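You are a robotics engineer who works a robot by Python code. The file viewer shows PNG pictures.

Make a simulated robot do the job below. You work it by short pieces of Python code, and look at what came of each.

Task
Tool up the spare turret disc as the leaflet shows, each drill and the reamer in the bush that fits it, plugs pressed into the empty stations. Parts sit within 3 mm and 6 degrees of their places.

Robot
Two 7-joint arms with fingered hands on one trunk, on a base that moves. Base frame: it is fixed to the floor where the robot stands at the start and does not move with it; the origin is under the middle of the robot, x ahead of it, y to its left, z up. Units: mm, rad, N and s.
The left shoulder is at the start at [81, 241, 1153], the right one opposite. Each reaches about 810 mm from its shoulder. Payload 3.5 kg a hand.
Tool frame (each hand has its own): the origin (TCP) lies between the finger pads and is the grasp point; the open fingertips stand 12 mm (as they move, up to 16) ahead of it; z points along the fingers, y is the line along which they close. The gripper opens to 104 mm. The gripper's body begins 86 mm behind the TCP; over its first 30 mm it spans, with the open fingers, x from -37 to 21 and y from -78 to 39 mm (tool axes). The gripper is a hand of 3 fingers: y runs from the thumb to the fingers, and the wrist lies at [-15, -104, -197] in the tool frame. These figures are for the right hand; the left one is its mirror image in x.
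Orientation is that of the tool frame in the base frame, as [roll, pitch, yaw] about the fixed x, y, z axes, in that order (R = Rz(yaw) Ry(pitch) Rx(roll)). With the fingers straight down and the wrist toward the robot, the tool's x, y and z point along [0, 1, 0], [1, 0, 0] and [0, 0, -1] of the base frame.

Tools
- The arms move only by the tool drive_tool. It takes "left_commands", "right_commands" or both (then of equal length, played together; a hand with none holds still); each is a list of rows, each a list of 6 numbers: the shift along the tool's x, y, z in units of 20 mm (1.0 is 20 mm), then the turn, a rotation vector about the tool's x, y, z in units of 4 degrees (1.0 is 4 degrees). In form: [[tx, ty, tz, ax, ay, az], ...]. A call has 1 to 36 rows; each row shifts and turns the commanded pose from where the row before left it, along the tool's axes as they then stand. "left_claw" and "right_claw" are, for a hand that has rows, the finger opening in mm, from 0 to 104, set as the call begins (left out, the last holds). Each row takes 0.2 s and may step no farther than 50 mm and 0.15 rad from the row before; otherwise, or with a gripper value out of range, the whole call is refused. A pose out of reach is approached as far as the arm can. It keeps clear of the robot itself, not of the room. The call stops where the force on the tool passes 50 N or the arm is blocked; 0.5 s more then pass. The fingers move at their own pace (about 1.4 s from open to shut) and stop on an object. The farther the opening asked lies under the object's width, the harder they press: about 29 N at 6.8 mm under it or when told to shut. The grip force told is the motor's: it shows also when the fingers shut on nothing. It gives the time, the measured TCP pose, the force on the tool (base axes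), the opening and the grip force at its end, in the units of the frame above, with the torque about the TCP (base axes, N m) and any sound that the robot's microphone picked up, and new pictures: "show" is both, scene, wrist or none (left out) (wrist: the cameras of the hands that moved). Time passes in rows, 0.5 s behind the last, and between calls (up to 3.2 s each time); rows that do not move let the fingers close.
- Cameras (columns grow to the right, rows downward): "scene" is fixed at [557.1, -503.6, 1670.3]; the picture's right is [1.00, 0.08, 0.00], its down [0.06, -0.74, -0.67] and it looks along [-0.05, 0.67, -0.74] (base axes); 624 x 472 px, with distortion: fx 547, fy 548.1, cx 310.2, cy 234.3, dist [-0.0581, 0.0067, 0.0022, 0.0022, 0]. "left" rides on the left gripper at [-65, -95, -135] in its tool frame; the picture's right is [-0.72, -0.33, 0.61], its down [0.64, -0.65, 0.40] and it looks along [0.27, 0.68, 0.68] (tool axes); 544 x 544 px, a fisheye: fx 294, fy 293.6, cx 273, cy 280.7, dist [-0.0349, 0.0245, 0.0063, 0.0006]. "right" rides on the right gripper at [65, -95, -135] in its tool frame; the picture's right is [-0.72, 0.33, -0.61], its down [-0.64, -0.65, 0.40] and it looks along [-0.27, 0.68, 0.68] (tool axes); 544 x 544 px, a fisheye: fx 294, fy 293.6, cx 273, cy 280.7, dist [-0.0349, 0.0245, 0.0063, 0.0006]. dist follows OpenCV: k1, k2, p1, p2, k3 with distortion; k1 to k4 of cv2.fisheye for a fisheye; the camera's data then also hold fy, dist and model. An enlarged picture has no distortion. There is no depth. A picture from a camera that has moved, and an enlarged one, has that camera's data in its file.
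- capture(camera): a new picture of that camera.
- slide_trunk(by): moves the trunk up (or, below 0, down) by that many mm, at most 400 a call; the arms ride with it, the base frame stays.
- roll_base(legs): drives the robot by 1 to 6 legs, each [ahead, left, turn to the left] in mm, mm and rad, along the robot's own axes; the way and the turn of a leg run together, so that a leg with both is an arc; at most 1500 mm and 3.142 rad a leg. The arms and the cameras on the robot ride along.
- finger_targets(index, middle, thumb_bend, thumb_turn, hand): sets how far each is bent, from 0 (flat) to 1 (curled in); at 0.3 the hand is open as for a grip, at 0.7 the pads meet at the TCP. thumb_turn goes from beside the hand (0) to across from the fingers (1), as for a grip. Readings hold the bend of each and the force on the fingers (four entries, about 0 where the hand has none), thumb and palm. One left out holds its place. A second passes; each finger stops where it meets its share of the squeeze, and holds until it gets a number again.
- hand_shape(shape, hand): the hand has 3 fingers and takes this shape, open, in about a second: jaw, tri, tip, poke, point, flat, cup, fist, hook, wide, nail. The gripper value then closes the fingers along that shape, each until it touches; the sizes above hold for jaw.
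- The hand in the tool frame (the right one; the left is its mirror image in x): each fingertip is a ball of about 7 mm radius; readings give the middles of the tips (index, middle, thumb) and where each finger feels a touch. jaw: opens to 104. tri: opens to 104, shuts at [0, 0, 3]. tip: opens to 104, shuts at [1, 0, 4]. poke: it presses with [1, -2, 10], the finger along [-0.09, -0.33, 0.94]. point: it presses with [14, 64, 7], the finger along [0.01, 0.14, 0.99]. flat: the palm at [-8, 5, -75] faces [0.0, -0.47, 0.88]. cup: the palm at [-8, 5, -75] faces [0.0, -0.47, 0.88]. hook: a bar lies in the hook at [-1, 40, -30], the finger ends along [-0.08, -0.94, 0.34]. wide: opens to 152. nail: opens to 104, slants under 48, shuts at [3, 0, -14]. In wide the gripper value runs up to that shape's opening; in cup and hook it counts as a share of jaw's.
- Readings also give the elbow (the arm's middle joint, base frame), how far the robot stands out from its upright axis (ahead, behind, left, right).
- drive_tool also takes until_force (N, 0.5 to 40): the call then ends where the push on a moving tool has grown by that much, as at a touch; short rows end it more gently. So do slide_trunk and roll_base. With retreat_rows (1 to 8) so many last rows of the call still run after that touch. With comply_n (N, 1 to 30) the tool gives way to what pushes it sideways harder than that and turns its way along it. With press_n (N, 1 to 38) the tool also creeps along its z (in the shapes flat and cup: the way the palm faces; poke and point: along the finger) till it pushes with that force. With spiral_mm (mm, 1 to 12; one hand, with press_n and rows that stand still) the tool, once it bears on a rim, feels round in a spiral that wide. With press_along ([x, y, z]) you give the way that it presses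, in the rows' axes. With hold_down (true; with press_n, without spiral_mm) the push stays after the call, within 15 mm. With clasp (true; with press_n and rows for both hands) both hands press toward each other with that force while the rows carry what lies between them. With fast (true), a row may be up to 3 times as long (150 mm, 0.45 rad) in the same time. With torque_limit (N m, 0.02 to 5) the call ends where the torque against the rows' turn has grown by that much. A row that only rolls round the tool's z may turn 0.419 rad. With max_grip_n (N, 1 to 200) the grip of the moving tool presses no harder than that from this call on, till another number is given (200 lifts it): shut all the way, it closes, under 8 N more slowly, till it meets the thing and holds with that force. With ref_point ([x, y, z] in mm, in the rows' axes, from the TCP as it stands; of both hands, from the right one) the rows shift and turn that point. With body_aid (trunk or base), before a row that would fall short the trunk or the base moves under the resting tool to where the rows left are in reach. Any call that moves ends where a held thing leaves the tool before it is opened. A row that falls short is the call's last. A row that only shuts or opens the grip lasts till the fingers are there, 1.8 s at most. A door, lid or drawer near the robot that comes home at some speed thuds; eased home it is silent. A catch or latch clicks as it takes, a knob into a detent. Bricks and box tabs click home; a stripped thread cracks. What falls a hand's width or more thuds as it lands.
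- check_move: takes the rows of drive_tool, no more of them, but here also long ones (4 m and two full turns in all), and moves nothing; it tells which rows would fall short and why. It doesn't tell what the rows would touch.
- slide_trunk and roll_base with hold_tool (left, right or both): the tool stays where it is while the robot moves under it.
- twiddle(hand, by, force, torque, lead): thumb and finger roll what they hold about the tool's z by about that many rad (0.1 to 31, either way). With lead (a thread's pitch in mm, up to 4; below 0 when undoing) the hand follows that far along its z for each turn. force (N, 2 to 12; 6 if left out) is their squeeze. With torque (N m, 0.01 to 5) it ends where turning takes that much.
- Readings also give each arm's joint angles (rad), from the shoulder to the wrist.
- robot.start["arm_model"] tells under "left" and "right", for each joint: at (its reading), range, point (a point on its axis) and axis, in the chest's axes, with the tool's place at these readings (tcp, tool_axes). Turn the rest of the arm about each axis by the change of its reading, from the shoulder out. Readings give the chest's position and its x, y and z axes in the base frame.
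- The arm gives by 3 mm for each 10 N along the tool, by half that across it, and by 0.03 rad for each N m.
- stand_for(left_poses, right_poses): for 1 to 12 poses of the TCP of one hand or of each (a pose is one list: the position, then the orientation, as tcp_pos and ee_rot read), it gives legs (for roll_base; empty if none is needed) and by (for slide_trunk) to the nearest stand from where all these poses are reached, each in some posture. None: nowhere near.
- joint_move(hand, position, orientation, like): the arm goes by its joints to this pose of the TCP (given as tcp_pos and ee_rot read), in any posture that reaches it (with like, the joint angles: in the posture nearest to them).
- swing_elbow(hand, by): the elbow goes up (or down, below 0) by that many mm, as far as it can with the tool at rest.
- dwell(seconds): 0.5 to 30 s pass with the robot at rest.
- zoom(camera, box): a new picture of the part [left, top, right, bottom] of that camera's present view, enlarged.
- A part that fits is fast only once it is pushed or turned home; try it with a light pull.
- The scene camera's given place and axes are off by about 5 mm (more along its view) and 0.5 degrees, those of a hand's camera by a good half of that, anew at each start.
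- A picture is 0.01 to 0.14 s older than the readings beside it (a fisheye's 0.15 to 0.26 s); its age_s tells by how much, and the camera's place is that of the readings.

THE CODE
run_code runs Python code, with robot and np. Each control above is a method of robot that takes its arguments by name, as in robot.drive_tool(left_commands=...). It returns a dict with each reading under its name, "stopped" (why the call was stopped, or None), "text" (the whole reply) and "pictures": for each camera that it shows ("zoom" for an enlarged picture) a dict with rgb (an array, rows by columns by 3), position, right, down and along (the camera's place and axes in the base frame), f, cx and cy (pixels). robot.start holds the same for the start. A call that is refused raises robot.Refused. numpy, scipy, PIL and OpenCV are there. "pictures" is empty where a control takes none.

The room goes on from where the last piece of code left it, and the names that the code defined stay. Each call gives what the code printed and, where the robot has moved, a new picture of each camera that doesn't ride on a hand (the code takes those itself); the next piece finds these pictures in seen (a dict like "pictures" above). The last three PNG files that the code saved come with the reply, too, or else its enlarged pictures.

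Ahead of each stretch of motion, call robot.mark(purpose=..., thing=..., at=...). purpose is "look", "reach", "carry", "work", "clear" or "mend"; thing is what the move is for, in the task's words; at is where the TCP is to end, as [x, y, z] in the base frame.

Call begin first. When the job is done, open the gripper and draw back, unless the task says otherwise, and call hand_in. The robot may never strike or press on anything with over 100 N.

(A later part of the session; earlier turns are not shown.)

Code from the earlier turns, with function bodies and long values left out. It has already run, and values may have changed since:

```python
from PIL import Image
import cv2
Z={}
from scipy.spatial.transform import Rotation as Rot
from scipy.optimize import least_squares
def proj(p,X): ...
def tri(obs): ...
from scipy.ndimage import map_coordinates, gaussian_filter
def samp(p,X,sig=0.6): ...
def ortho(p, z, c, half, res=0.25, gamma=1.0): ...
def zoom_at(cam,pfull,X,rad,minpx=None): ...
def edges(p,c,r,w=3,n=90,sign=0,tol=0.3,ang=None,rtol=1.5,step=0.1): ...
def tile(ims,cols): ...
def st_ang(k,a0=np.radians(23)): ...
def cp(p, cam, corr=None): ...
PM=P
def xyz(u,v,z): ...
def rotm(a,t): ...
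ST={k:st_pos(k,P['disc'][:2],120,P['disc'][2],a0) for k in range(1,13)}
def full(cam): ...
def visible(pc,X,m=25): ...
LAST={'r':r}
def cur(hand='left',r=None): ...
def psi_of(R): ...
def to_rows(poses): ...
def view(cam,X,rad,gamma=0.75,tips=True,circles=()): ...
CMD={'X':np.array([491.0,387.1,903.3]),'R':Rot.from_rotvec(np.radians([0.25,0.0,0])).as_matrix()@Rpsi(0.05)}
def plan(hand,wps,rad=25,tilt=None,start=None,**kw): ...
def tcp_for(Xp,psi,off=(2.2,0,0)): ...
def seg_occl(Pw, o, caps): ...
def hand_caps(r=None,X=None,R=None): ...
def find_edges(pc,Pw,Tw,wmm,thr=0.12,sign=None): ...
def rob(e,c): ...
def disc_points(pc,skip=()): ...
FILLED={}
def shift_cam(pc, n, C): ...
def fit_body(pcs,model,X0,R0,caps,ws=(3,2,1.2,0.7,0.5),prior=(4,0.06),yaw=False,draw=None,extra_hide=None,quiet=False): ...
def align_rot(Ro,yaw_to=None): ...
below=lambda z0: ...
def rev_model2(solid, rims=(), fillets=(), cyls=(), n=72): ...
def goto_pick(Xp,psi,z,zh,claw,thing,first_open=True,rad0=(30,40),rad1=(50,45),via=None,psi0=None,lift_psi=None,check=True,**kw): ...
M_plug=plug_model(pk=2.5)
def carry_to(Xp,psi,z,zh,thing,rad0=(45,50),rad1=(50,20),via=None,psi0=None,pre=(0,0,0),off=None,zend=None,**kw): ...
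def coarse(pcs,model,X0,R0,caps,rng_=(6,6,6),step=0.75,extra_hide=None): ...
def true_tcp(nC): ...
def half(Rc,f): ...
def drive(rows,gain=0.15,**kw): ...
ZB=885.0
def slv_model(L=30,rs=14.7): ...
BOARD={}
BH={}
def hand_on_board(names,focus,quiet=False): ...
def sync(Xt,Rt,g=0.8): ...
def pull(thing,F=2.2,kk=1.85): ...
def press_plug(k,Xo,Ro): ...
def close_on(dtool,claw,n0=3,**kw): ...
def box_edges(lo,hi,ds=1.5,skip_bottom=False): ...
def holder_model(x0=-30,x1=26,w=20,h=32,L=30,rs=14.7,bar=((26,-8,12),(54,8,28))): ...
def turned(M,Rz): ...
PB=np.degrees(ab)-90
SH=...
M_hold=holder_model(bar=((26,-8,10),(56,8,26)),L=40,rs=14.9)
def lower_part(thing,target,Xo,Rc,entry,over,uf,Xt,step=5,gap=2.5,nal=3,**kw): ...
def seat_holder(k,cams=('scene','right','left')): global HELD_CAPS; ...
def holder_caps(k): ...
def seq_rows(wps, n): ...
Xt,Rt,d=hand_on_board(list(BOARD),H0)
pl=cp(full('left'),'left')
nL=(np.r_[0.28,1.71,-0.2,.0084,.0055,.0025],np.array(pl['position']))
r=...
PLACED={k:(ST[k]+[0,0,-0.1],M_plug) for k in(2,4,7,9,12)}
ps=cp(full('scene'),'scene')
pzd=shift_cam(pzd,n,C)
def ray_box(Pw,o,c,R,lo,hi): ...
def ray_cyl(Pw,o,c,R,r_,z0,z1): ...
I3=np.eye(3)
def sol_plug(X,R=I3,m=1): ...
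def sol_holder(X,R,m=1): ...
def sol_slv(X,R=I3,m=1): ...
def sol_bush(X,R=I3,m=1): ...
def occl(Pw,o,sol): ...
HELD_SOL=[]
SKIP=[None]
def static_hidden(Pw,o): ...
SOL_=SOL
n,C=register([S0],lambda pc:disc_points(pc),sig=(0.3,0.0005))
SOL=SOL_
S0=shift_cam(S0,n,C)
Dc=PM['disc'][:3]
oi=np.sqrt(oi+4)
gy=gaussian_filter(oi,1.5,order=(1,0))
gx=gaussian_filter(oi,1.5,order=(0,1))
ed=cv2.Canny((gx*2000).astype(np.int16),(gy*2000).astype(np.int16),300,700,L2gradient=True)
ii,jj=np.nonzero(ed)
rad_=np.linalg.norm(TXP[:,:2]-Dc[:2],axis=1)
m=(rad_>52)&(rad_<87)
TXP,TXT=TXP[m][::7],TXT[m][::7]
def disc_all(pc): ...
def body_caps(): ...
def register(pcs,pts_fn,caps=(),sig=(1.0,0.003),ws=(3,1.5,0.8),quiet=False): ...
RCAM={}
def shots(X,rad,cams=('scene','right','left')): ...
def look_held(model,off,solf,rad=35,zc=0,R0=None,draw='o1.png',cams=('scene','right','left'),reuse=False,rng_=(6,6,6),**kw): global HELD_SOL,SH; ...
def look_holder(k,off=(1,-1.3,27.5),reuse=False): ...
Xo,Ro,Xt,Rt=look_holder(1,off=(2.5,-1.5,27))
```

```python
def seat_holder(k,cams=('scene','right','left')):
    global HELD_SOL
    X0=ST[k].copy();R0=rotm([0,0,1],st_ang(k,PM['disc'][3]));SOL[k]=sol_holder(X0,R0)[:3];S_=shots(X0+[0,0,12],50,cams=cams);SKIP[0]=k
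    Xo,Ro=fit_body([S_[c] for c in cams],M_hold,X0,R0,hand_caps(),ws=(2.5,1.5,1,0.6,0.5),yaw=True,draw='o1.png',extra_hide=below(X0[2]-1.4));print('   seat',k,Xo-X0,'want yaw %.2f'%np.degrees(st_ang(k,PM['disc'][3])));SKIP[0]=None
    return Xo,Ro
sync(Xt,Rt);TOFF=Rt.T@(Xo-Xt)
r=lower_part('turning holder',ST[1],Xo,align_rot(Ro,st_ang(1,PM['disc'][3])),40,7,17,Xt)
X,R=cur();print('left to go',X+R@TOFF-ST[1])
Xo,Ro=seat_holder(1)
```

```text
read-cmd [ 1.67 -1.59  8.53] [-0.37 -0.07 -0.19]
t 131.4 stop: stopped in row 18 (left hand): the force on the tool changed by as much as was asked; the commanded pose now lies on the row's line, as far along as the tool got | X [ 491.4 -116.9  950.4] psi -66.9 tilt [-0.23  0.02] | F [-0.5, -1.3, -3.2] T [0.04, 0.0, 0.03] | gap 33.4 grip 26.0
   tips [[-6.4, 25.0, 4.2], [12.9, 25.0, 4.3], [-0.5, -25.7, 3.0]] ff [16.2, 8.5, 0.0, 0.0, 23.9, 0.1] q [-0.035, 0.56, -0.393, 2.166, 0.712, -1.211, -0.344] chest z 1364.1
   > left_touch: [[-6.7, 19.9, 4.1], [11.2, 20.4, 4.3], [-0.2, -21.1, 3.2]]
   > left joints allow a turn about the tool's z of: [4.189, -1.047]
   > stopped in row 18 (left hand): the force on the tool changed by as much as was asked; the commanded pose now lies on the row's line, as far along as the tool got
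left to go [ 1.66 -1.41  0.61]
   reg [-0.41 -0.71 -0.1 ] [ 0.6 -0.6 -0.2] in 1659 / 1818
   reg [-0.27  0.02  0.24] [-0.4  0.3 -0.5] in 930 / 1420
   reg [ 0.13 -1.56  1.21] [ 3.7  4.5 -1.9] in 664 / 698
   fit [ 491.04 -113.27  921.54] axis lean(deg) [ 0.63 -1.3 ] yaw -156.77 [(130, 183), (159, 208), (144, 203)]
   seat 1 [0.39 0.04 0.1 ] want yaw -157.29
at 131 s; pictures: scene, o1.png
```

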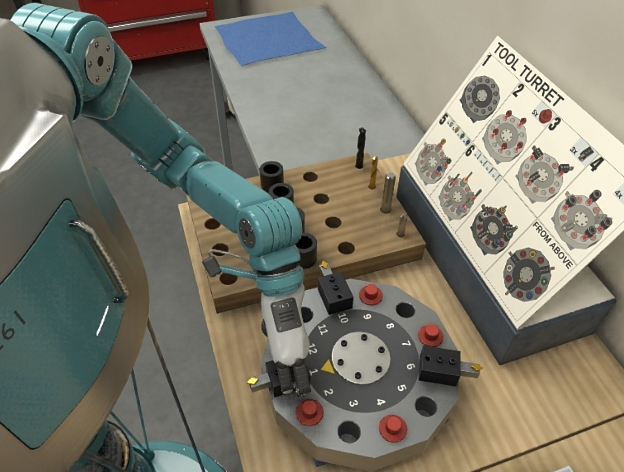

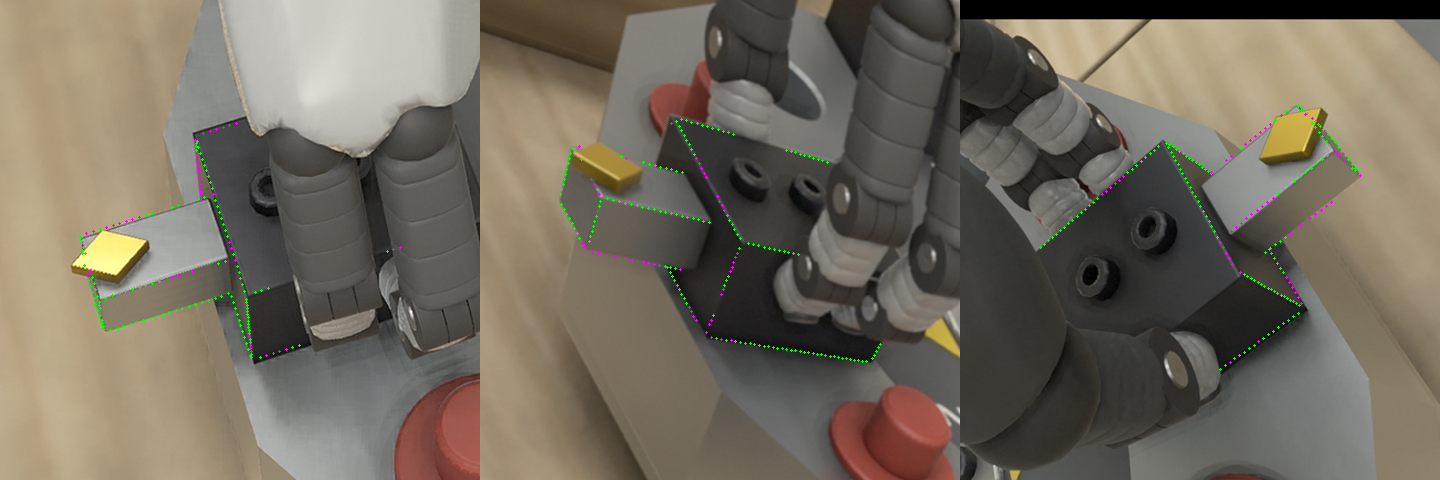

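```python
M_slv=slv_model(L=40,rs=14.8)
for i in range(4):BOARD['slv%d'%i]=(xyz(144,72*i,ZB+0.4),M_slv)
def board_sol(k):
    X=BOARD[k][0]
    return sol_slv(X)[:1] if k.startswith('slv') else sol_bush(X)[:1]
def board_pts(names):
    def f(pc):
        Pw=[];Tw=[];o=pc['position']
        for k in names:
            X0,M=BOARD[k];Pm,Tm=M(o-X0);m=Pm[:,2]>-0.3;W=X0+Pm[m];h=occl(W,o,[s for j in BOARD if j!=k for s in board_sol(j)]);Pw.append(W[~h]);Tw.append(Tm[m][~h])
        return np.concatenate(Pw),np.concatenate(Tw)
    return f
Xt,Rt=true_tcp(shots(ST[1],50,cams=('left',))['left_n']);print(Xt,CMD['X']);CMD['X']=Xt+[0,0,1.0]
GOFF=np.array([1.8,-1.3,0])
r=goto_pick(BOARD['slv0'][0],-27,922.5,(992,985),62,'sleeve',rad0=(25,40),rad1=(45,35))
Xt,Rt,d=hand_on_board(list(BOARD),BOARD['slv0'][0])
Xo,Ro=seat_holder(1,cams=('scene','right'))
V=[view(c,BOARD['slv0'][0]+[0,0,35],50,tips=False) for c in('scene','left')]
Image.fromarray(tile([v[1] for v in V]+[full('left')['rgb']],3)).save('o2.png')
```

```text
reg [ 0.11 -1.52  1.18] [ 3.5  4.3 -2. ] in 676 / 708
[ 489.98 -116.81  948.52] [ 491.4 -116.9  950.4]
13 every row is in reach
   read-cmd [ 1.66  1.69 -0.3 ] [-0.11  0.03 -0.09]
t 136.2 stop: None | X [495.9 155.4 922.2] psi -27.1 tilt [-0.11  0.03] | F [-0.1, 0.4, -0.2] T [0.02, 0.01, -0.02] | gap 63.4 grip 0.1
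   tips [[-6.9, 37.6, 4.7], [11.4, 38.0, 4.4], [-0.3, -39.1, 3.0]] ff [0.1, 0.1, 0.0, 0.0, 0.0, 0.0] q [-0.684, 0.639, 0.41, 2.039, 0.967, -0.848, -0.372] chest z 1363.4
   > left joints allow a turn about the tool's z of: [3.316, -1.047]
   reg [ 0.36 -0.31  1.55] [2.8 9.3 0.6] in 829 / 1628
   true [496.65 154.78 921.27] true-cmd [ 2.16  0.81 -1.18] tilt [ 0.03  0.49 -0.05] part in tool [-0.11 -2.68 35.89]
   reg [-0.52 -0.56  0.03] [ 0.3 -0.7 -0.2] in 2149 / 2313
   reg [ 0.2  -0.05 -0.38] [ 0.4 -0.8  1.4] in 1278 / 1976
   fit [ 490.82 -113.21  921.43] axis lean(deg) [ 0.82 -1.21] yaw -156.53 [(252, 297), (213, 289)]
   seat 1 [ 0.17  0.09 -0.01] want yaw -157.29
at 136 s; pictures: scene, o1.png, o2.png
```

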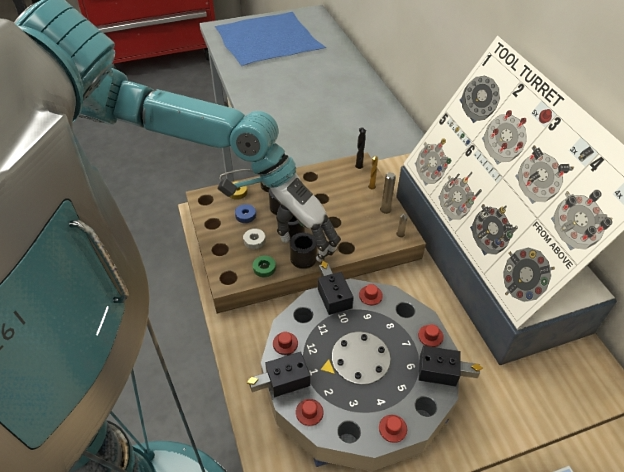

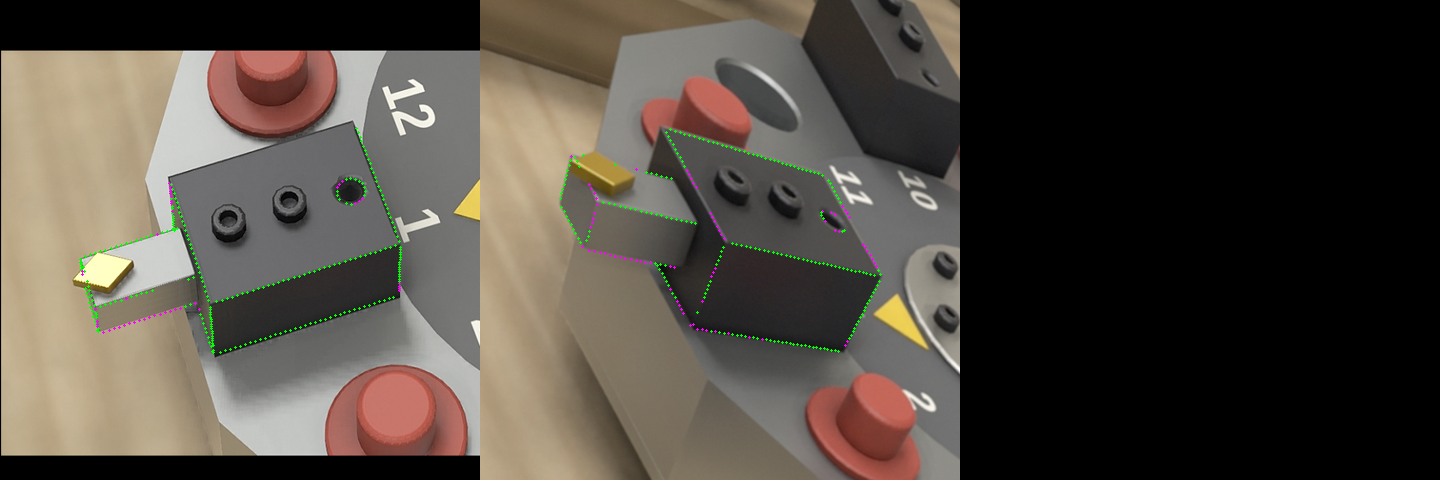

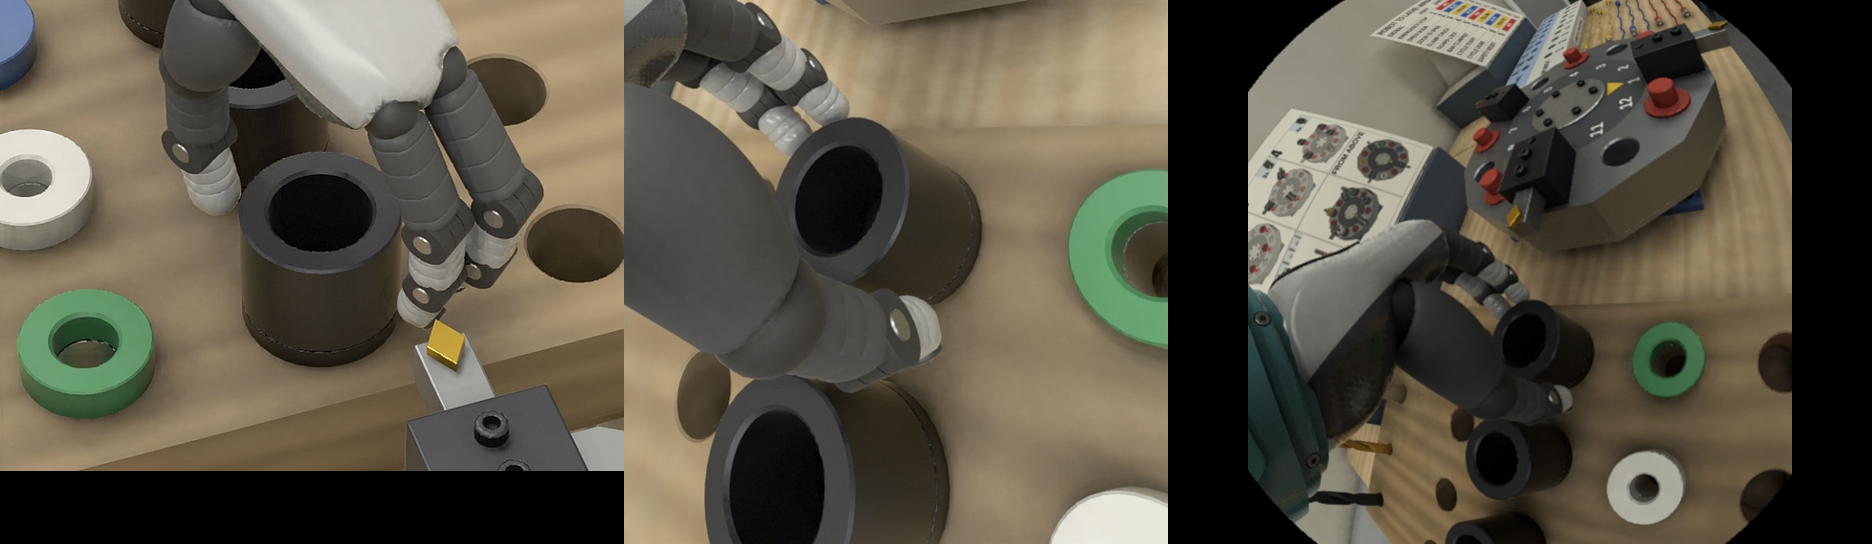

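```python
def overlay(pcs,Pw,name,S_=400):
    ims=[]
    for pc in pcs:
        im=(255*(pc['rgb']/255.)**0.6).astype(np.uint8).copy()
        m=(Pw-pc['position'])@np.array(pc['along'])>20
        for q in proj(pc,Pw[m]):
            if 0<=q[0]<im.shape[1] and 0<=q[1]<im.shape[0]:cv2.circle(im,(int(round(q[0])),int(round(q[1]))),1,(255,0,255),-1)
        ims.append(im)
    Image.fromarray(tile(ims,3)).save(name)
def hand_on_board(names,focus,draw=None,extra=None):
    pl=cp(full('left'),'left');pcs=[]
    for k in names:
        if visible(pl,BOARD[k][0],15):pcs.append(cp(zoom_at('left',pl,BOARD[k][0]+[0,0,BH[k][1]*0.6],BH[k][0]+12),'left'))
    fn=board_pts(names);n,C=register(pcs,fn,hand_caps(),sig=(1.5,0.004),ws=(5,3.5,2.5,1.5,0.8));Xt,Rt=true_tcp((n,C))
    if draw:overlay([shift_cam(p,n,C) for p in pcs],fn(pcs[0])[0],draw)
    d=Rt.T@(np.array(focus)-Xt);print('   true',Xt,'true-cmd',Xt-CMD['X'],'tilt',np.degrees(Rot.from_matrix(Rt@CMD['R'].T).as_rotvec()),'part in tool',d);return Xt,Rt,d
Xt,Rt,d=hand_on_board(list(BOARD),BOARD['slv0'][0],draw='o1.png')
```

```text
reg [ 0.16 -0.34  1.41] [3.3 8.3 0.2] in 853 / 1688
   true [496.6  154.77 921.25] true-cmd [ 2.11  0.81 -1.2 ] tilt [ 0.05  0.43 -0.07] part in tool [-0.12 -2.67 35.88]
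at 136 s; pictures: o1.png
```

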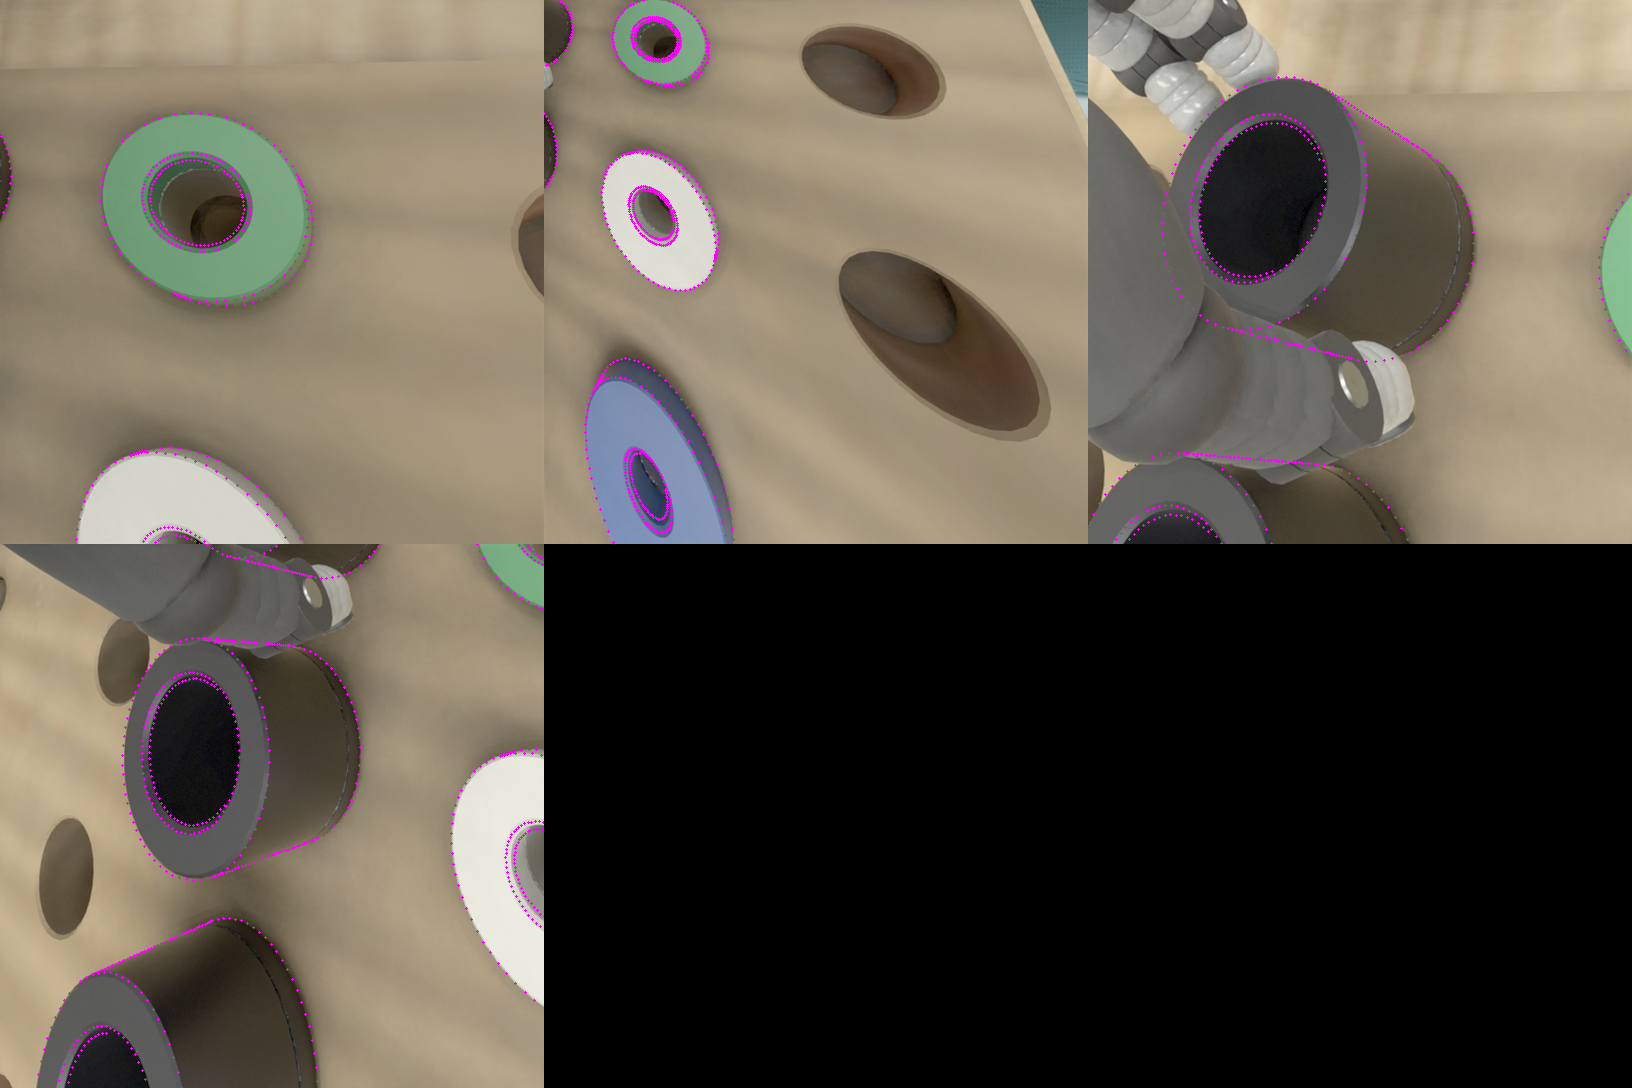

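```python
def look_round(model,solf,k,z0,off,L,rad=55,zc=0,reuse=False,**kw):
    Xo,Ro=look_held(model,off,solf,rad=rad,zc=zc,reuse=reuse,**kw)
    Xt,Rt=true_tcp(SH['left_n']);print('   bottom to hole',ST[k]+[0,0,z0]-(Xo-L*Ro[:,2]),'true-cmd',Xt-CMD['X'],'part in tool',Rt.T@(Xo-Xt))
    return Xo,Ro,Xt,Rt
sync(Xt,Rt)
r=close_on(d-[1.8,-1.6,36.5],38);BOARD.pop('slv0')
if r['left_grip_force']>10 and r['left_finger_gap']>40:
    r=carry_to(ST[5],-37,1010,(1048,1044),'sleeve',rad0=(55,45),rad1=(40,30),zend=958,off=(1.8,-1.6,0))
    Xo,Ro,Xt,Rt=look_round(M_slv,sol_slv,5,0,(1.8,-1.6,37.5),40)
```

```text
read-cmd [-0.26  1.11 -1.03] [-0.12 -0.19 -0.04]
t 137.5 stop: None | X [494.1 154.5 921.1] psi -27.1 tilt [-0.11  0.03] | F [-0.3, 0.8, -0.4] T [0.03, 0.0, 0.04] | gap 39.1 grip 13.9
   tips [[-5.8, 28.3, 4.2], [11.2, 28.1, 3.8], [-0.2, -29.2, 3.5]] ff [14.7, 6.8, 0.0, 0.0, 22.7, 0.0] q [-0.689, 0.635, 0.41, 2.046, 0.963, -0.846, -0.37] chest z 1363.3
   > left_mean force: [-0.38, 0.24, -0.01]
   > left_touch: [[-6.2, 24.0, 3.5], [10.6, 23.4, 3.4], [-1.3, -24.0, 2.9]]
   > right_mean force: [-0.21, -0.03, 0.1]
   > left joints allow a turn about the tool's z of: [3.491, -1.047]
at 138 s; pictures: scene
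```

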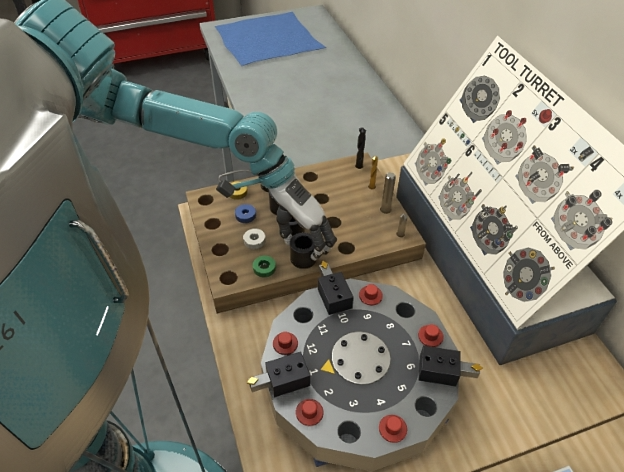

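```python
def carry_to(Xp,psi,z,zh,thing,rad0=(45,50),rad1=(50,20),via=None,psi0=None,pre=(0,0,0),off=None,zend=None,claw=None,lift_psi=None,dry=False,**kw):
    T=tcp_for([Xp[0],Xp[1],z],psi,GOFF if off is None else off)+pre;X=CMD['X'];p0=psi_of(CMD['R']) if psi0 is None else psi0
    zh0,zh1=(zh,zh) if np.isscalar(zh) else zh
    wps=[((X[0],X[1],zh0),p0 if lift_psi is None else lift_psi)]+([] if via is None else via)+[((T[0],T[1],zh1),psi),(T,psi)]
    ps=plan('left',wps,rad=[rad0]+[60]*(0 if via is None else len(via))+[rad1],psi0=p0,**kw);rows=to_rows(ps);LAST['ps']=ps
    c=robot.check_move(left_commands=rows)['text'].split('\n')[0];print(len(rows),c)
    if dry:return ps
    if not c.startswith('every row'):raise Exception('not in reach')
    robot.mark(purpose='carry',thing=thing,at=[float(T[0]),float(T[1]),float(z if zend is None else zend)])
    return drive(rows) if claw is None else drive(rows,left_claw=claw)
r=carry_to(ST[5],-37,1010,(1048,1044),'sleeve',rad0=(55,45),rad1=(40,30),zend=958,off=(1.8,-1.6,0),claw=30)
Xo,Ro,Xt,Rt=look_round(M_slv,sol_slv,5,0,(1.8,-1.6,37.5),40)
```

```text
15 every row is in reach
   read-cmd [-0.61 -0.91  1.1 ] [0.15 0.   0.29]
t 141.0 stop: None | X [ 696.4 -143.  1011.1] psi -36.7 tilt [0.15 0.  ] | F [1.4, -0.2, -6.4] T [0.02, 0.01, 0.01] | gap 35.3 grip 23.8
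   tips [[-4.8, 26.7, 3.8], [10.9, 27.4, 4.2], [-0.2, -30.3, 3.3]] ff [16.1, 9.1, 0.1, 0.1, 24.6, 0.0] q [0.592, 0.426, -0.552, 1.655, 0.564, -1.269, 0.138] chest z 1365.4
   > left_touch: [[-5.1, 23.1, 3.9], [10.9, 21.4, 3.7], [0.2, -24.9, 2.9]]
   > left joints allow a turn about the tool's z of: [1.571, -2.443]
   reg [-0.48 -0.79 -0.79] [ 1.  -0.8  0.1] in 1620 / 1764
   reg [ 0.75  0.24 -0.76] [1.1 0.3 0.3] in 1221 / 1898
   reg [-1.13 -0.09 -1.04] [ 1.2 -0.5 -1.8] in 2351 / 2414
   fit [ 695.72 -140.52  974.15] axis lean(deg) [0.11 0.7 ]  [(177, 235), (203, 242), (111, 162)]
   bottom to hole [  1.17   1.32 -12.72] true-cmd [-0.31 -0.71 -0.71] part in tool [ 1.3  -2.16 35.31]
at 141 s; pictures: scene, o1.png
```

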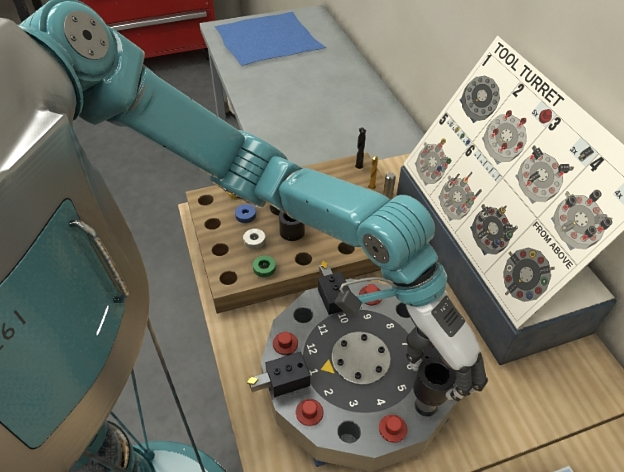

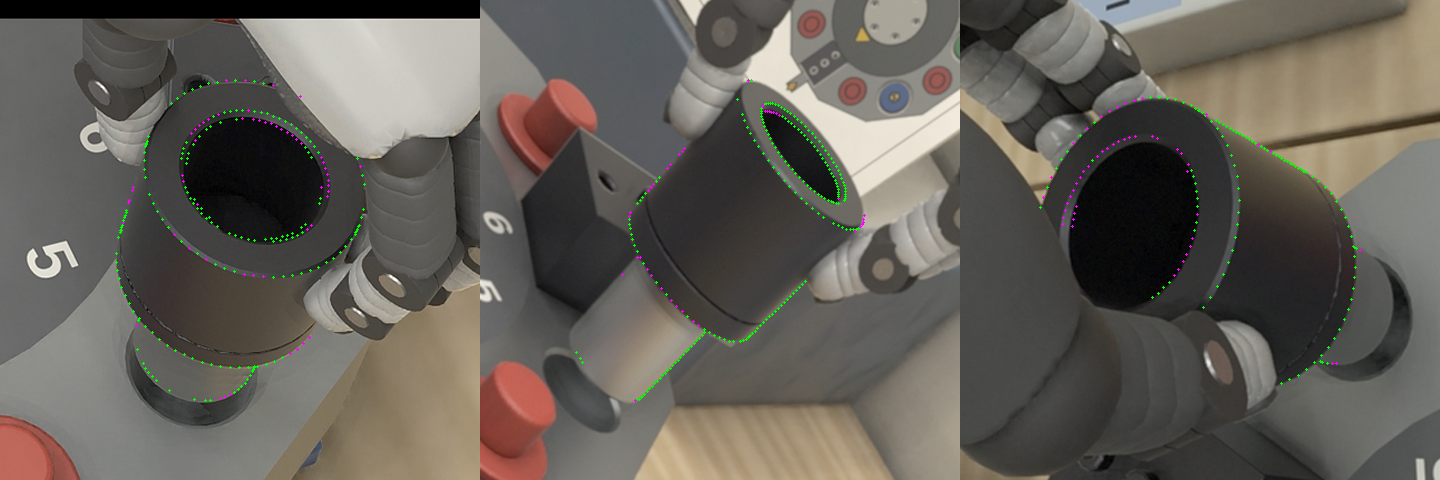

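```python
def slv_model(L=40,rs=14.8,rb=15.6):
    solid=[(rb,43.5),(rb+1.5,45),(24.3,45),(25,44.3),(25,0),(rs,0),(rs,-L+1.5),(rs-1.5,-L),(0,-L),(0,8),(rb,8)]
    return rev_model2(solid,rims=[(rb+1.5,45),(rb,43.5),(25,44.3),(25,0),(rs,-L+1.5)],cyls=[(25,0,44.3),(rs,0,-L+1.5)])
M_slv=slv_model()
for k in BOARD:
    if k.startswith('slv'):BOARD[k]=(BOARD[k][0],M_slv)
def seat_round(k,model,z0=0,cams=('scene','right'),draw='o1.png',zc=20):
    X0=ST[k]+[0,0,z0];S_=shots(X0+[0,0,zc],45,cams=cams);SKIP[0]=k
    Xo,Ro=fit_body([S_[c] for c in cams],model,X0,np.eye(3),hand_caps(),ws=(2.5,1.5,1,0.6,0.5),draw=draw,extra_hide=below(X0[2]-1.2));print('   seat',k,Xo-X0);SKIP[0]=None
    return Xo,Ro
def put_sleeve(k):
    sync(Xt,Rt);TOFF=Rt.T@(Xo-Xt)
    r=lower_part('sleeve',ST[k],Xo,align_rot(Ro),40,5,18,Xt)
    X,R=cur();print('left to go',X+R@TOFF-ST[k]);SOL[k]=sol_slv(ST[k])[:1]
    return seat_round(k,M_slv,cams=('scene','right','left'))
Xs,Rs=put_sleeve(5)
```

```text
read-cmd [0.5  1.   5.55] [-0.27 -0.41  0.05]
t 144.8 stop: None | X [ 698.2 -141.4  957.4] psi -36.8 tilt [ 0.51 -0.57] | F [-0.6, 0.5, 2.9] T [0.04, 0.04, 0.0] | gap 35.7 grip 24.4
   tips [[-4.8, 26.7, 3.8], [11.0, 25.2, 3.6], [-0.2, -30.3, 3.3]] ff [16.3, 9.4, 0.1, 0.0, 25.6, 0.0] q [0.534, 0.403, -0.578, 1.539, 0.518, -1.115, 0.099] chest z 1365.5
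   > left_mean force: [-1.32, -0.4, 3.58]
   > left_touch: [[-5.1, 22.8, 3.2], [10.0, 22.4, 4.3], [-0.7, -24.4, 2.8]]
   > right_mean force: [-0.39, -0.2, -0.34]
   > left joints allow a turn about the tool's z of: [1.396, -2.269]
left to go [0.79 0.94 0.67]
   reg [-0.26 -0.68 -0.81] [ 0.9 -0.6  0.1] in 1414 / 1532
   reg [-0.82 -0.02 -0.21] [ 0.3 -0.7 -0.4] in 1179 / 1832
   reg [-0.32 -1.01 -1.58] [ 1.  -4.  -0.2] in 1913 / 1998
   fit [ 696.77 -139.25  922.17] axis lean(deg) [-0.13 -0.2 ]  [(205, 255), (152, 185), (142, 182)]
   seat 5 [-0.04  0.44  0.74]
at 145 s; pictures: scene, o1.png
```

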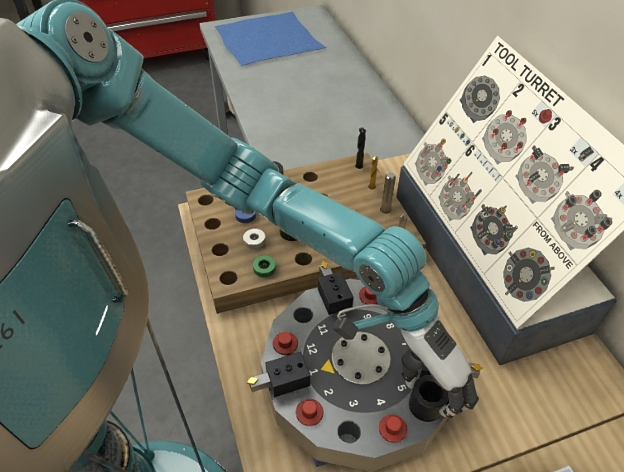

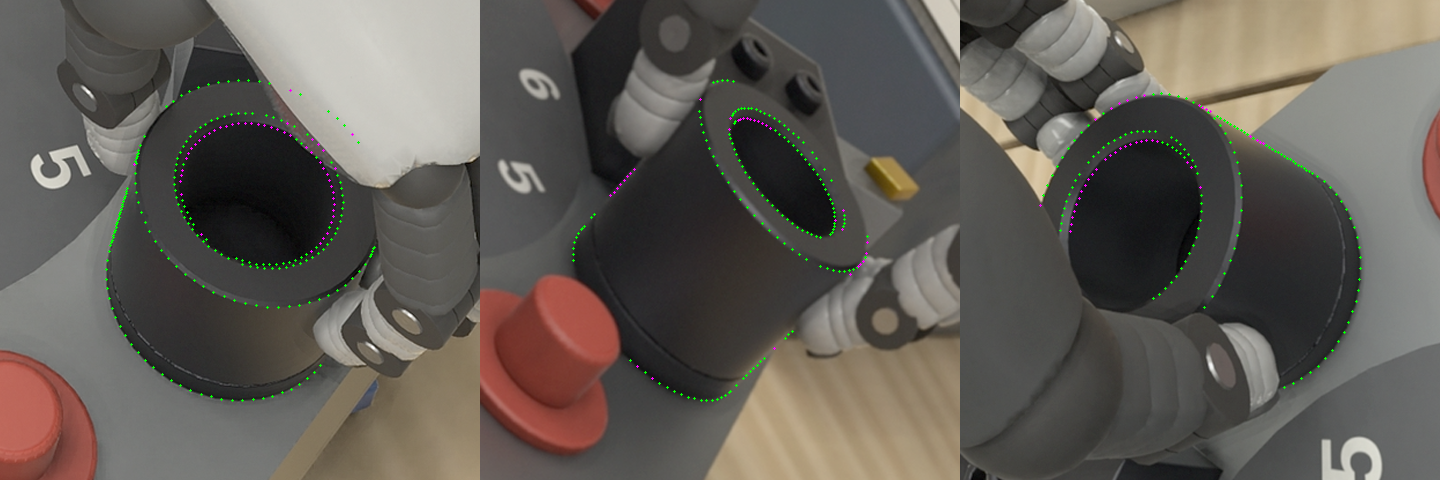

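```python
r=goto_pick(BOARD['slv1'][0],-25,922.5,(1005,985),62,'sleeve',rad0=(25,40),rad1=(45,35))
Xt,Rt,d=hand_on_board(list(BOARD),BOARD['slv1'][0])
Xs,Rs=seat_round(5,M_slv)
# board plane and sleeve top from the scene and the hand camera
pl=cp(full('left'),'left');ps=cp(full('scene'),'scene')
fn=board_pts(list(BOARD));pcs=[cp(zoom_at('left',pl,BOARD[k][0]+[0,0,BH[k][1]*0.6],BH[k][0]+12),'left') for k in BOARD if visible(pl,BOARD[k][0],15)]
nL=register(pcs,fn,hand_caps(),sig=(1.5,0.004),ws=(3.5,2.5,1.5,0.8));nS=register([cp(zoom_at('scene',ps,Dc,140),'scene')],disc_all,body_caps(),sig=(0.3,0.0005))
for nm,X0,r_,sg in [('hole',xyz(144,0,ZB),16.5,1),('hole',xyz(0,0,ZB),16.5,1),('hole',xyz(0,72,ZB),16.5,1),('green',xyz(68,0,897.4),21,0),('white',xyz(68,72,897.4),21,0),('slv2',xyz(144,144,930.3),25,0),('slv1',xyz(144,72,930.3),25,0)]:
    o=[]
    for cam,pf,nn_ in(('left',pl,nL),('scene',ps,nS)):
        if not visible(pf,X0,10):continue
        pz=shift_cam(cp(zoom_at(cam,pf,X0,r_*1.4),cam),*nn_);e=edges(pz,X0,r_,w=2.5,n=120,sign=sg,tol=0.25,rtol=2)
        if e:o.append((pz,*proj(pz,e['c'])[0]));print('  ',cam,e['c']-X0,round(e['r'],2),e['n'],end='')
    print(nm,tri(o) if len(o)==2 else '')
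```

```text
17 every row is in reach
   read-cmd [ 0.17  0.46 -1.5 ] [ 0.04 -0.18 -0.14]
t 150.3 stop: None | X [466.7 220.6 921. ] psi -25.1 tilt [ 0.04 -0.18] | F [1.0, -1.5, -0.4] T [0.01, 0.0, 0.01] | gap 63.9 grip 0.0
   tips [[-5.8, 37.8, 4.2], [11.0, 38.3, 3.4], [0.3, -39.2, 4.1]] ff [0.0, 0.0, 0.0, 0.0, 0.0, 0.1] q [-0.836, 0.632, 0.59, 1.944, 1.223, -0.794, -0.616] chest z 1364.5
   > left joints allow a turn about the tool's z of: [3.142, -1.222]
   reg [ 0.51 -0.92  0.77] [ 2.4  1.4 -1.7] in 1141 / 1894
   true [468.25 221.67 921.22] true-cmd [ 1.7   1.46 -1.06] tilt [-0.1  -0.11 -0.1 ] part in tool [-0.3  -2.32 35.81]
   reg [-0.84 -0.83 -0.68] [ 1.  -1.2 -0.2] in 1988 / 2146
   reg [ 0.46 -0.03  0.3 ] [-0.4  0.3  0.2] in 1205 / 1840
   fit [ 696.81 -139.3   922.24] axis lean(deg) [-0.18 -0.22]  [(244, 310), (191, 225)]
   seat 5 [-0.01  0.39  0.81]
   reg [ 0.49 -0.94  0.77] [ 2.5  1.3 -1.8] in 1131 / 1895
   reg [-0.38 -0.87 -0.45] [ 0.9 -0.8  0. ] in 1711 / 1831
   left [-1.57  0.46  0.  ] 15.74 103   scene [ 0.24 -0.9   0.  ] 15.84 120hole (array([493.85, 156.07, 883.45]), [0.26, 0.26])
   left [-0.12  0.87  0.  ] 15.76 87   scene [ 0.4  -0.87  0.  ] 15.86 111hole (array([361.07, 100.45, 883.7 ]), [0.08, 0.08])
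   scene [ 0.42 -0.9   0.  ] 15.84 120hole 
   left [-0.39  0.33  0.  ] 20.84 95   scene [ 0.26 -0.11  0.  ] 20.95 89green (array([423.8 , 126.74, 896.92]), [0.2, 0.2])
   left [-0.27  0.04  0.  ] 20.89 104   scene [ 0.2  -0.13  0.  ] 21.01 117white (array([395.99, 193.08, 897.04]), [0.18, 0.18])
   left [-0.48 -0.66  0.  ] 24.76 86   scene [0.89 0.07 0.  ] 25.13 28slv2 (array([438.94, 289.38, 929.17]), [0.46, 0.46])
   left [-0.83 -0.01  0.  ] 24.77 73   scene [ 0.2  -0.23  0.  ] 24.99 69slv1 (array([466.14, 222.58, 929.57]), [0.2, 0.2])
at 150 s; pictures: scene, o1.png
```

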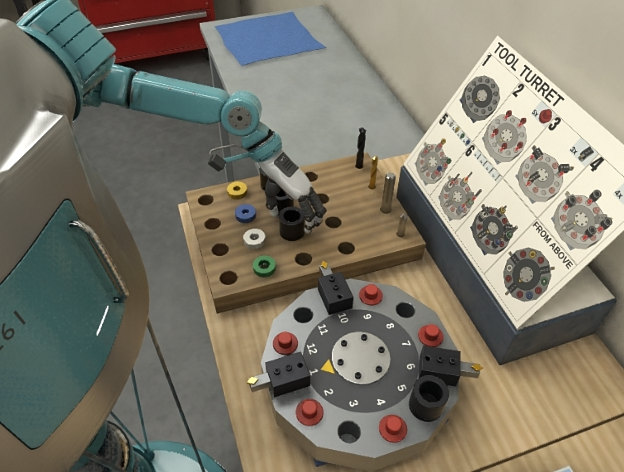

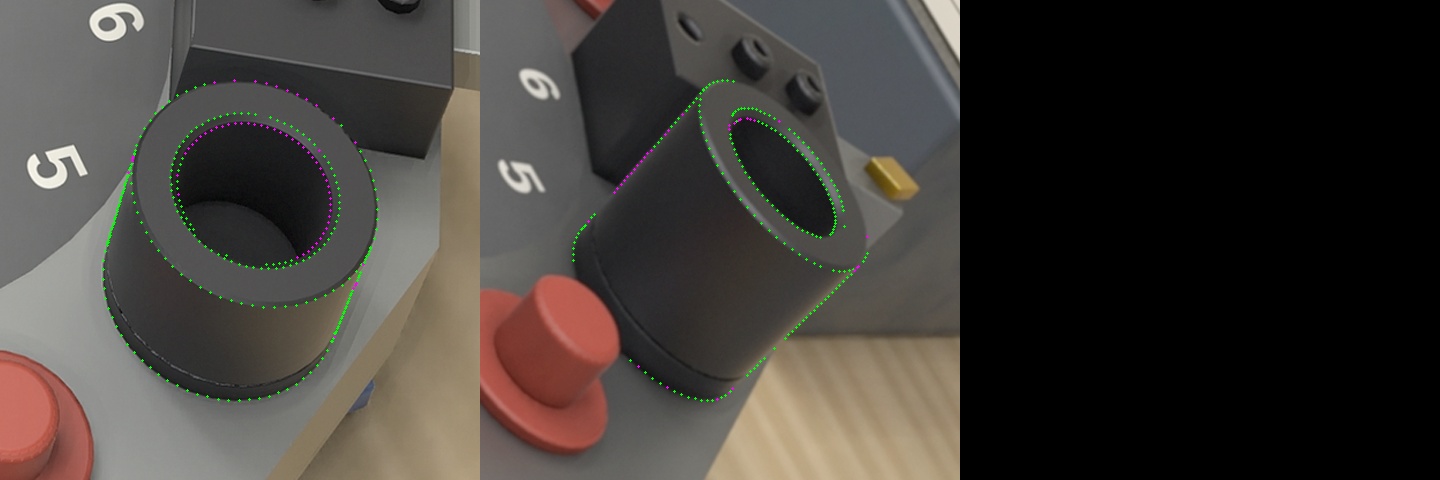

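```python
PLACED[5]=(Xs.copy(),M_slv)
def gripped(r):return min(r['left_finger forces'][0]+r['left_finger forces'][1],r['left_finger forces'][4])>5
sync(Xt,Rt)
r=close_on(d-[1.6,-2.0,36.3],31);BOARD.pop('slv1')
if gripped(r):
    r=carry_to(ST[3],-52,1008,(1048,1044),'sleeve',rad0=(55,45),rad1=(40,30),zend=958,off=(1.4,-2.1,0))
    Xo,Ro,Xt,Rt=look_round(M_slv,sol_slv,3,0,(1.4,-2.1,36),40)
```

```text
read-cmd [-0.62  1.61 -0.22] [ 0.11 -0.05 -0.07]
t 151.8 stop: None | X [466.2 221.4 921.7] psi -25.1 tilt [ 0.06 -0.13] | F [1.0, 0.0, 0.7] T [0.03, 0.0, -0.01] | gap 36.3 grip 27.2
   tips [[-7.0, 26.8, 4.4], [12.2, 27.5, 3.9], [0.7, -30.2, 3.7]] ff [17.2, 10.8, 0.1, 0.0, 26.9, 0.1] q [-0.84, 0.628, 0.59, 1.95, 1.22, -0.792, -0.614] chest z 1364.4
   > left_mean force: [1.15, 0.37, 0.34]
   > left_touch: [[-6.1, 23.9, 3.6], [10.3, 22.8, 3.0], [-0.7, -25.6, 2.7]]
   > right_mean force: [0.07, -0.07, -0.3]
   > left joints allow a turn about the tool's z of: [3.142, -1.222]
17 every row is in reach
   read-cmd [0.2  1.43 3.2 ] [ 0.02 -0.27  0.16]
t 155.7 stop: None | X [ 586.5 -187.1 1011.2] psi -51.8 tilt [ 0.02 -0.27] | F [0.2, -0.7, -6.2] T [0.0, -0.01, -0.01] | gap 36.6 grip 22.5
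   tips [[-7.0, 26.8, 4.4], [11.4, 26.7, 5.2], [-0.4, -29.8, 3.3]] ff [14.4, 8.8, 0.0, 0.1, 22.7, 0.0] q [0.419, 0.422, -0.609, 1.99, 0.555, -1.365, 0.091] chest z 1364.7
   > left_touch: [[-5.8, 24.4, 4.4], [8.7, 22.1, 5.3], [-0.4, -25.2, 3.1]]
   > left joints allow a turn about the tool's z of: [3.316, -1.571]
   reg [-0.54 -0.29 -0.04] [ 0.1 -0.7 -0.3] in 1902 / 2129
   reg [-0.07  0.12 -0.02] [-0.2 -0.3 -0.2] in 1106 / 1679
   reg [-1.4  -0.88 -0.36] [ 2.3  0.3 -2.9] in 1893 / 2011
   fit [ 583.28 -185.51  974.41] axis lean(deg) [0.51 0.52]  [(162, 186), (224, 275), (143, 206)]
   bottom to hole [  3.19  -0.14 -12.98] true-cmd [-1.74  0.98  1.28] part in tool [ 0.02 -2.32 35.35]
at 156 s; pictures: scene, o1.png
```

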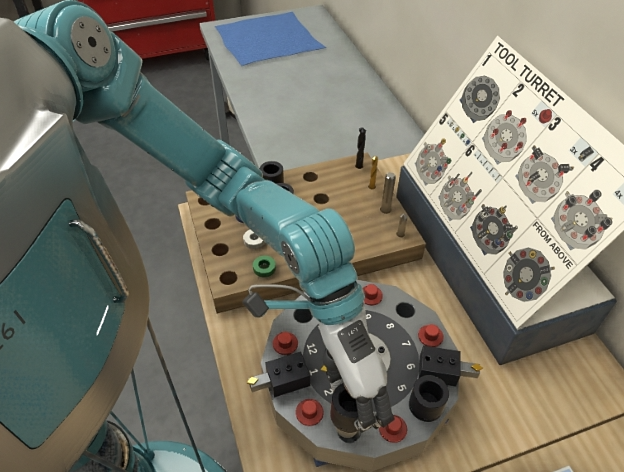

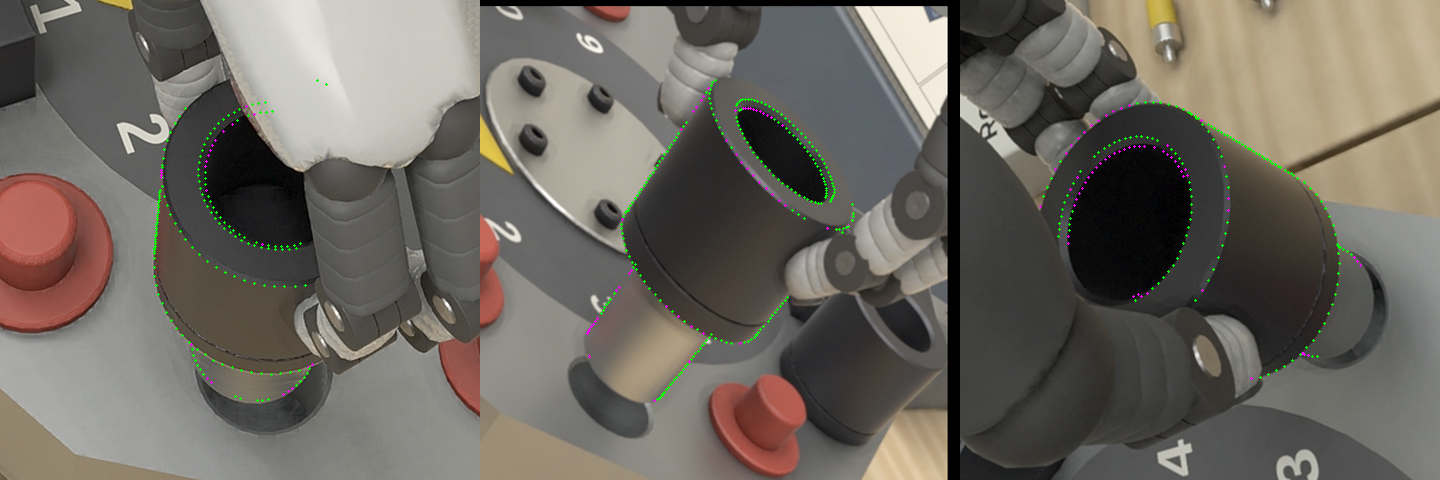

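```python
Xs,Rs=put_sleeve(3)
if abs(Xs[2]-ST[3][2]-0.8)<0.9 and not LAST['r']['stopped']:
    r=goto_pick(BOARD['slv2'][0],-25,923,(1005,985),62,'sleeve',rad0=(25,40),rad1=(45,35))
    Xt,Rt,d=hand_on_board(list(BOARD),BOARD['slv2'][0])
    Xs,Rs=seat_round(3,M_slv);PLACED[3]=(Xs.copy(),M_slv)
```

```text
read-cmd [-0.16  0.45  5.47] [-0.07 -0.28  0.12]
t 159.5 stop: None | X [ 587.3 -187.9  957. ] psi -51.8 tilt [ 0.44 -0.89] | F [-2.1, 2.5, 5.2] T [0.05, 0.03, -0.02] | gap 36.6 grip 25.0
   tips [[-6.5, 26.8, 3.4], [11.3, 26.5, 4.1], [-0.7, -30.7, 2.2]] ff [14.1, 9.2, 0.1, 0.0, 25.9, 0.0] q [0.36, 0.408, -0.649, 1.861, 0.497, -1.201, 0.038] chest z 1364.4
   > left_mean force: [-2.36, 3.13, 6.52]
   > left_touch: [[-4.4, 22.6, 3.8], [8.9, 20.7, 3.6], [-1.0, -25.3, 2.9]]
   > right_mean force: [0.1, -0.06, -0.03]
   > left joints allow a turn about the tool's z of: [3.142, -1.222]
left to go [0.32 0.22 0.21]
   reg [-0.11 -0.43  0.  ] [ 0.3 -0.2 -0.2] in 1541 / 1804
   reg [-0.64  0.07  0.23] [-0.4 -0.5  0.8] in 1017 / 1527
   reg [-1.19 -2.05 -0.59] [-0.4 -0.3  0.4] in 1554 / 1673
   fit [ 586.3  -186.4   922.25] axis lean(deg) [-0.08 -0.08]  [(147, 155), (168, 220), (144, 188)]
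   seat 3 [ 0.19 -0.39  0.81]
19 every row is in reach
   read-cmd [ 0.96  0.73 -1.  ] [-0.22  0.2   0.2 ]
t 165.4 stop: None | X [439.7 287.3 922. ] psi -24.8 tilt [-0.22  0.2 ] | F [0.3, -0.3, 0.3] T [0.01, 0.0, -0.02] | gap 62.8 grip 0.1
   tips [[-6.7, 38.0, 3.9], [11.7, 37.4, 3.4], [0.3, -39.1, 3.2]] ff [0.0, 0.1, 0.0, 0.0, 0.0, 0.0] q [-0.798, 0.539, 0.785, 1.77, 1.407, -0.976, -0.944] chest z 1363.4
   > left joints allow a turn about the tool's z of: [2.967, -1.571]
   reg [1.33 0.2  3.01] [-1.7  4.9  1.1] in 1142 / 2036
   true [440.59 286.87 921.79] true-cmd [ 1.7   0.2  -1.06] tilt [-0.26  0.34  0.08] part in tool [ 1.02 -2.71 36.39]
   reg [-0.67 -0.31 -0.1 ] [ 0.2 -0.9 -0.3] in 2235 / 2472
   reg [ 0.64 -0.05 -0.41] [ 1.   0.8 -1.1] in 1341 / 2016
   fit [ 586.21 -186.33  922.17] axis lean(deg) [-0.08 -0.17]  [(280, 315), (200, 258)]
   seat 3 [ 0.1  -0.31  0.73]
at 165 s; pictures: scene, o1.png
```

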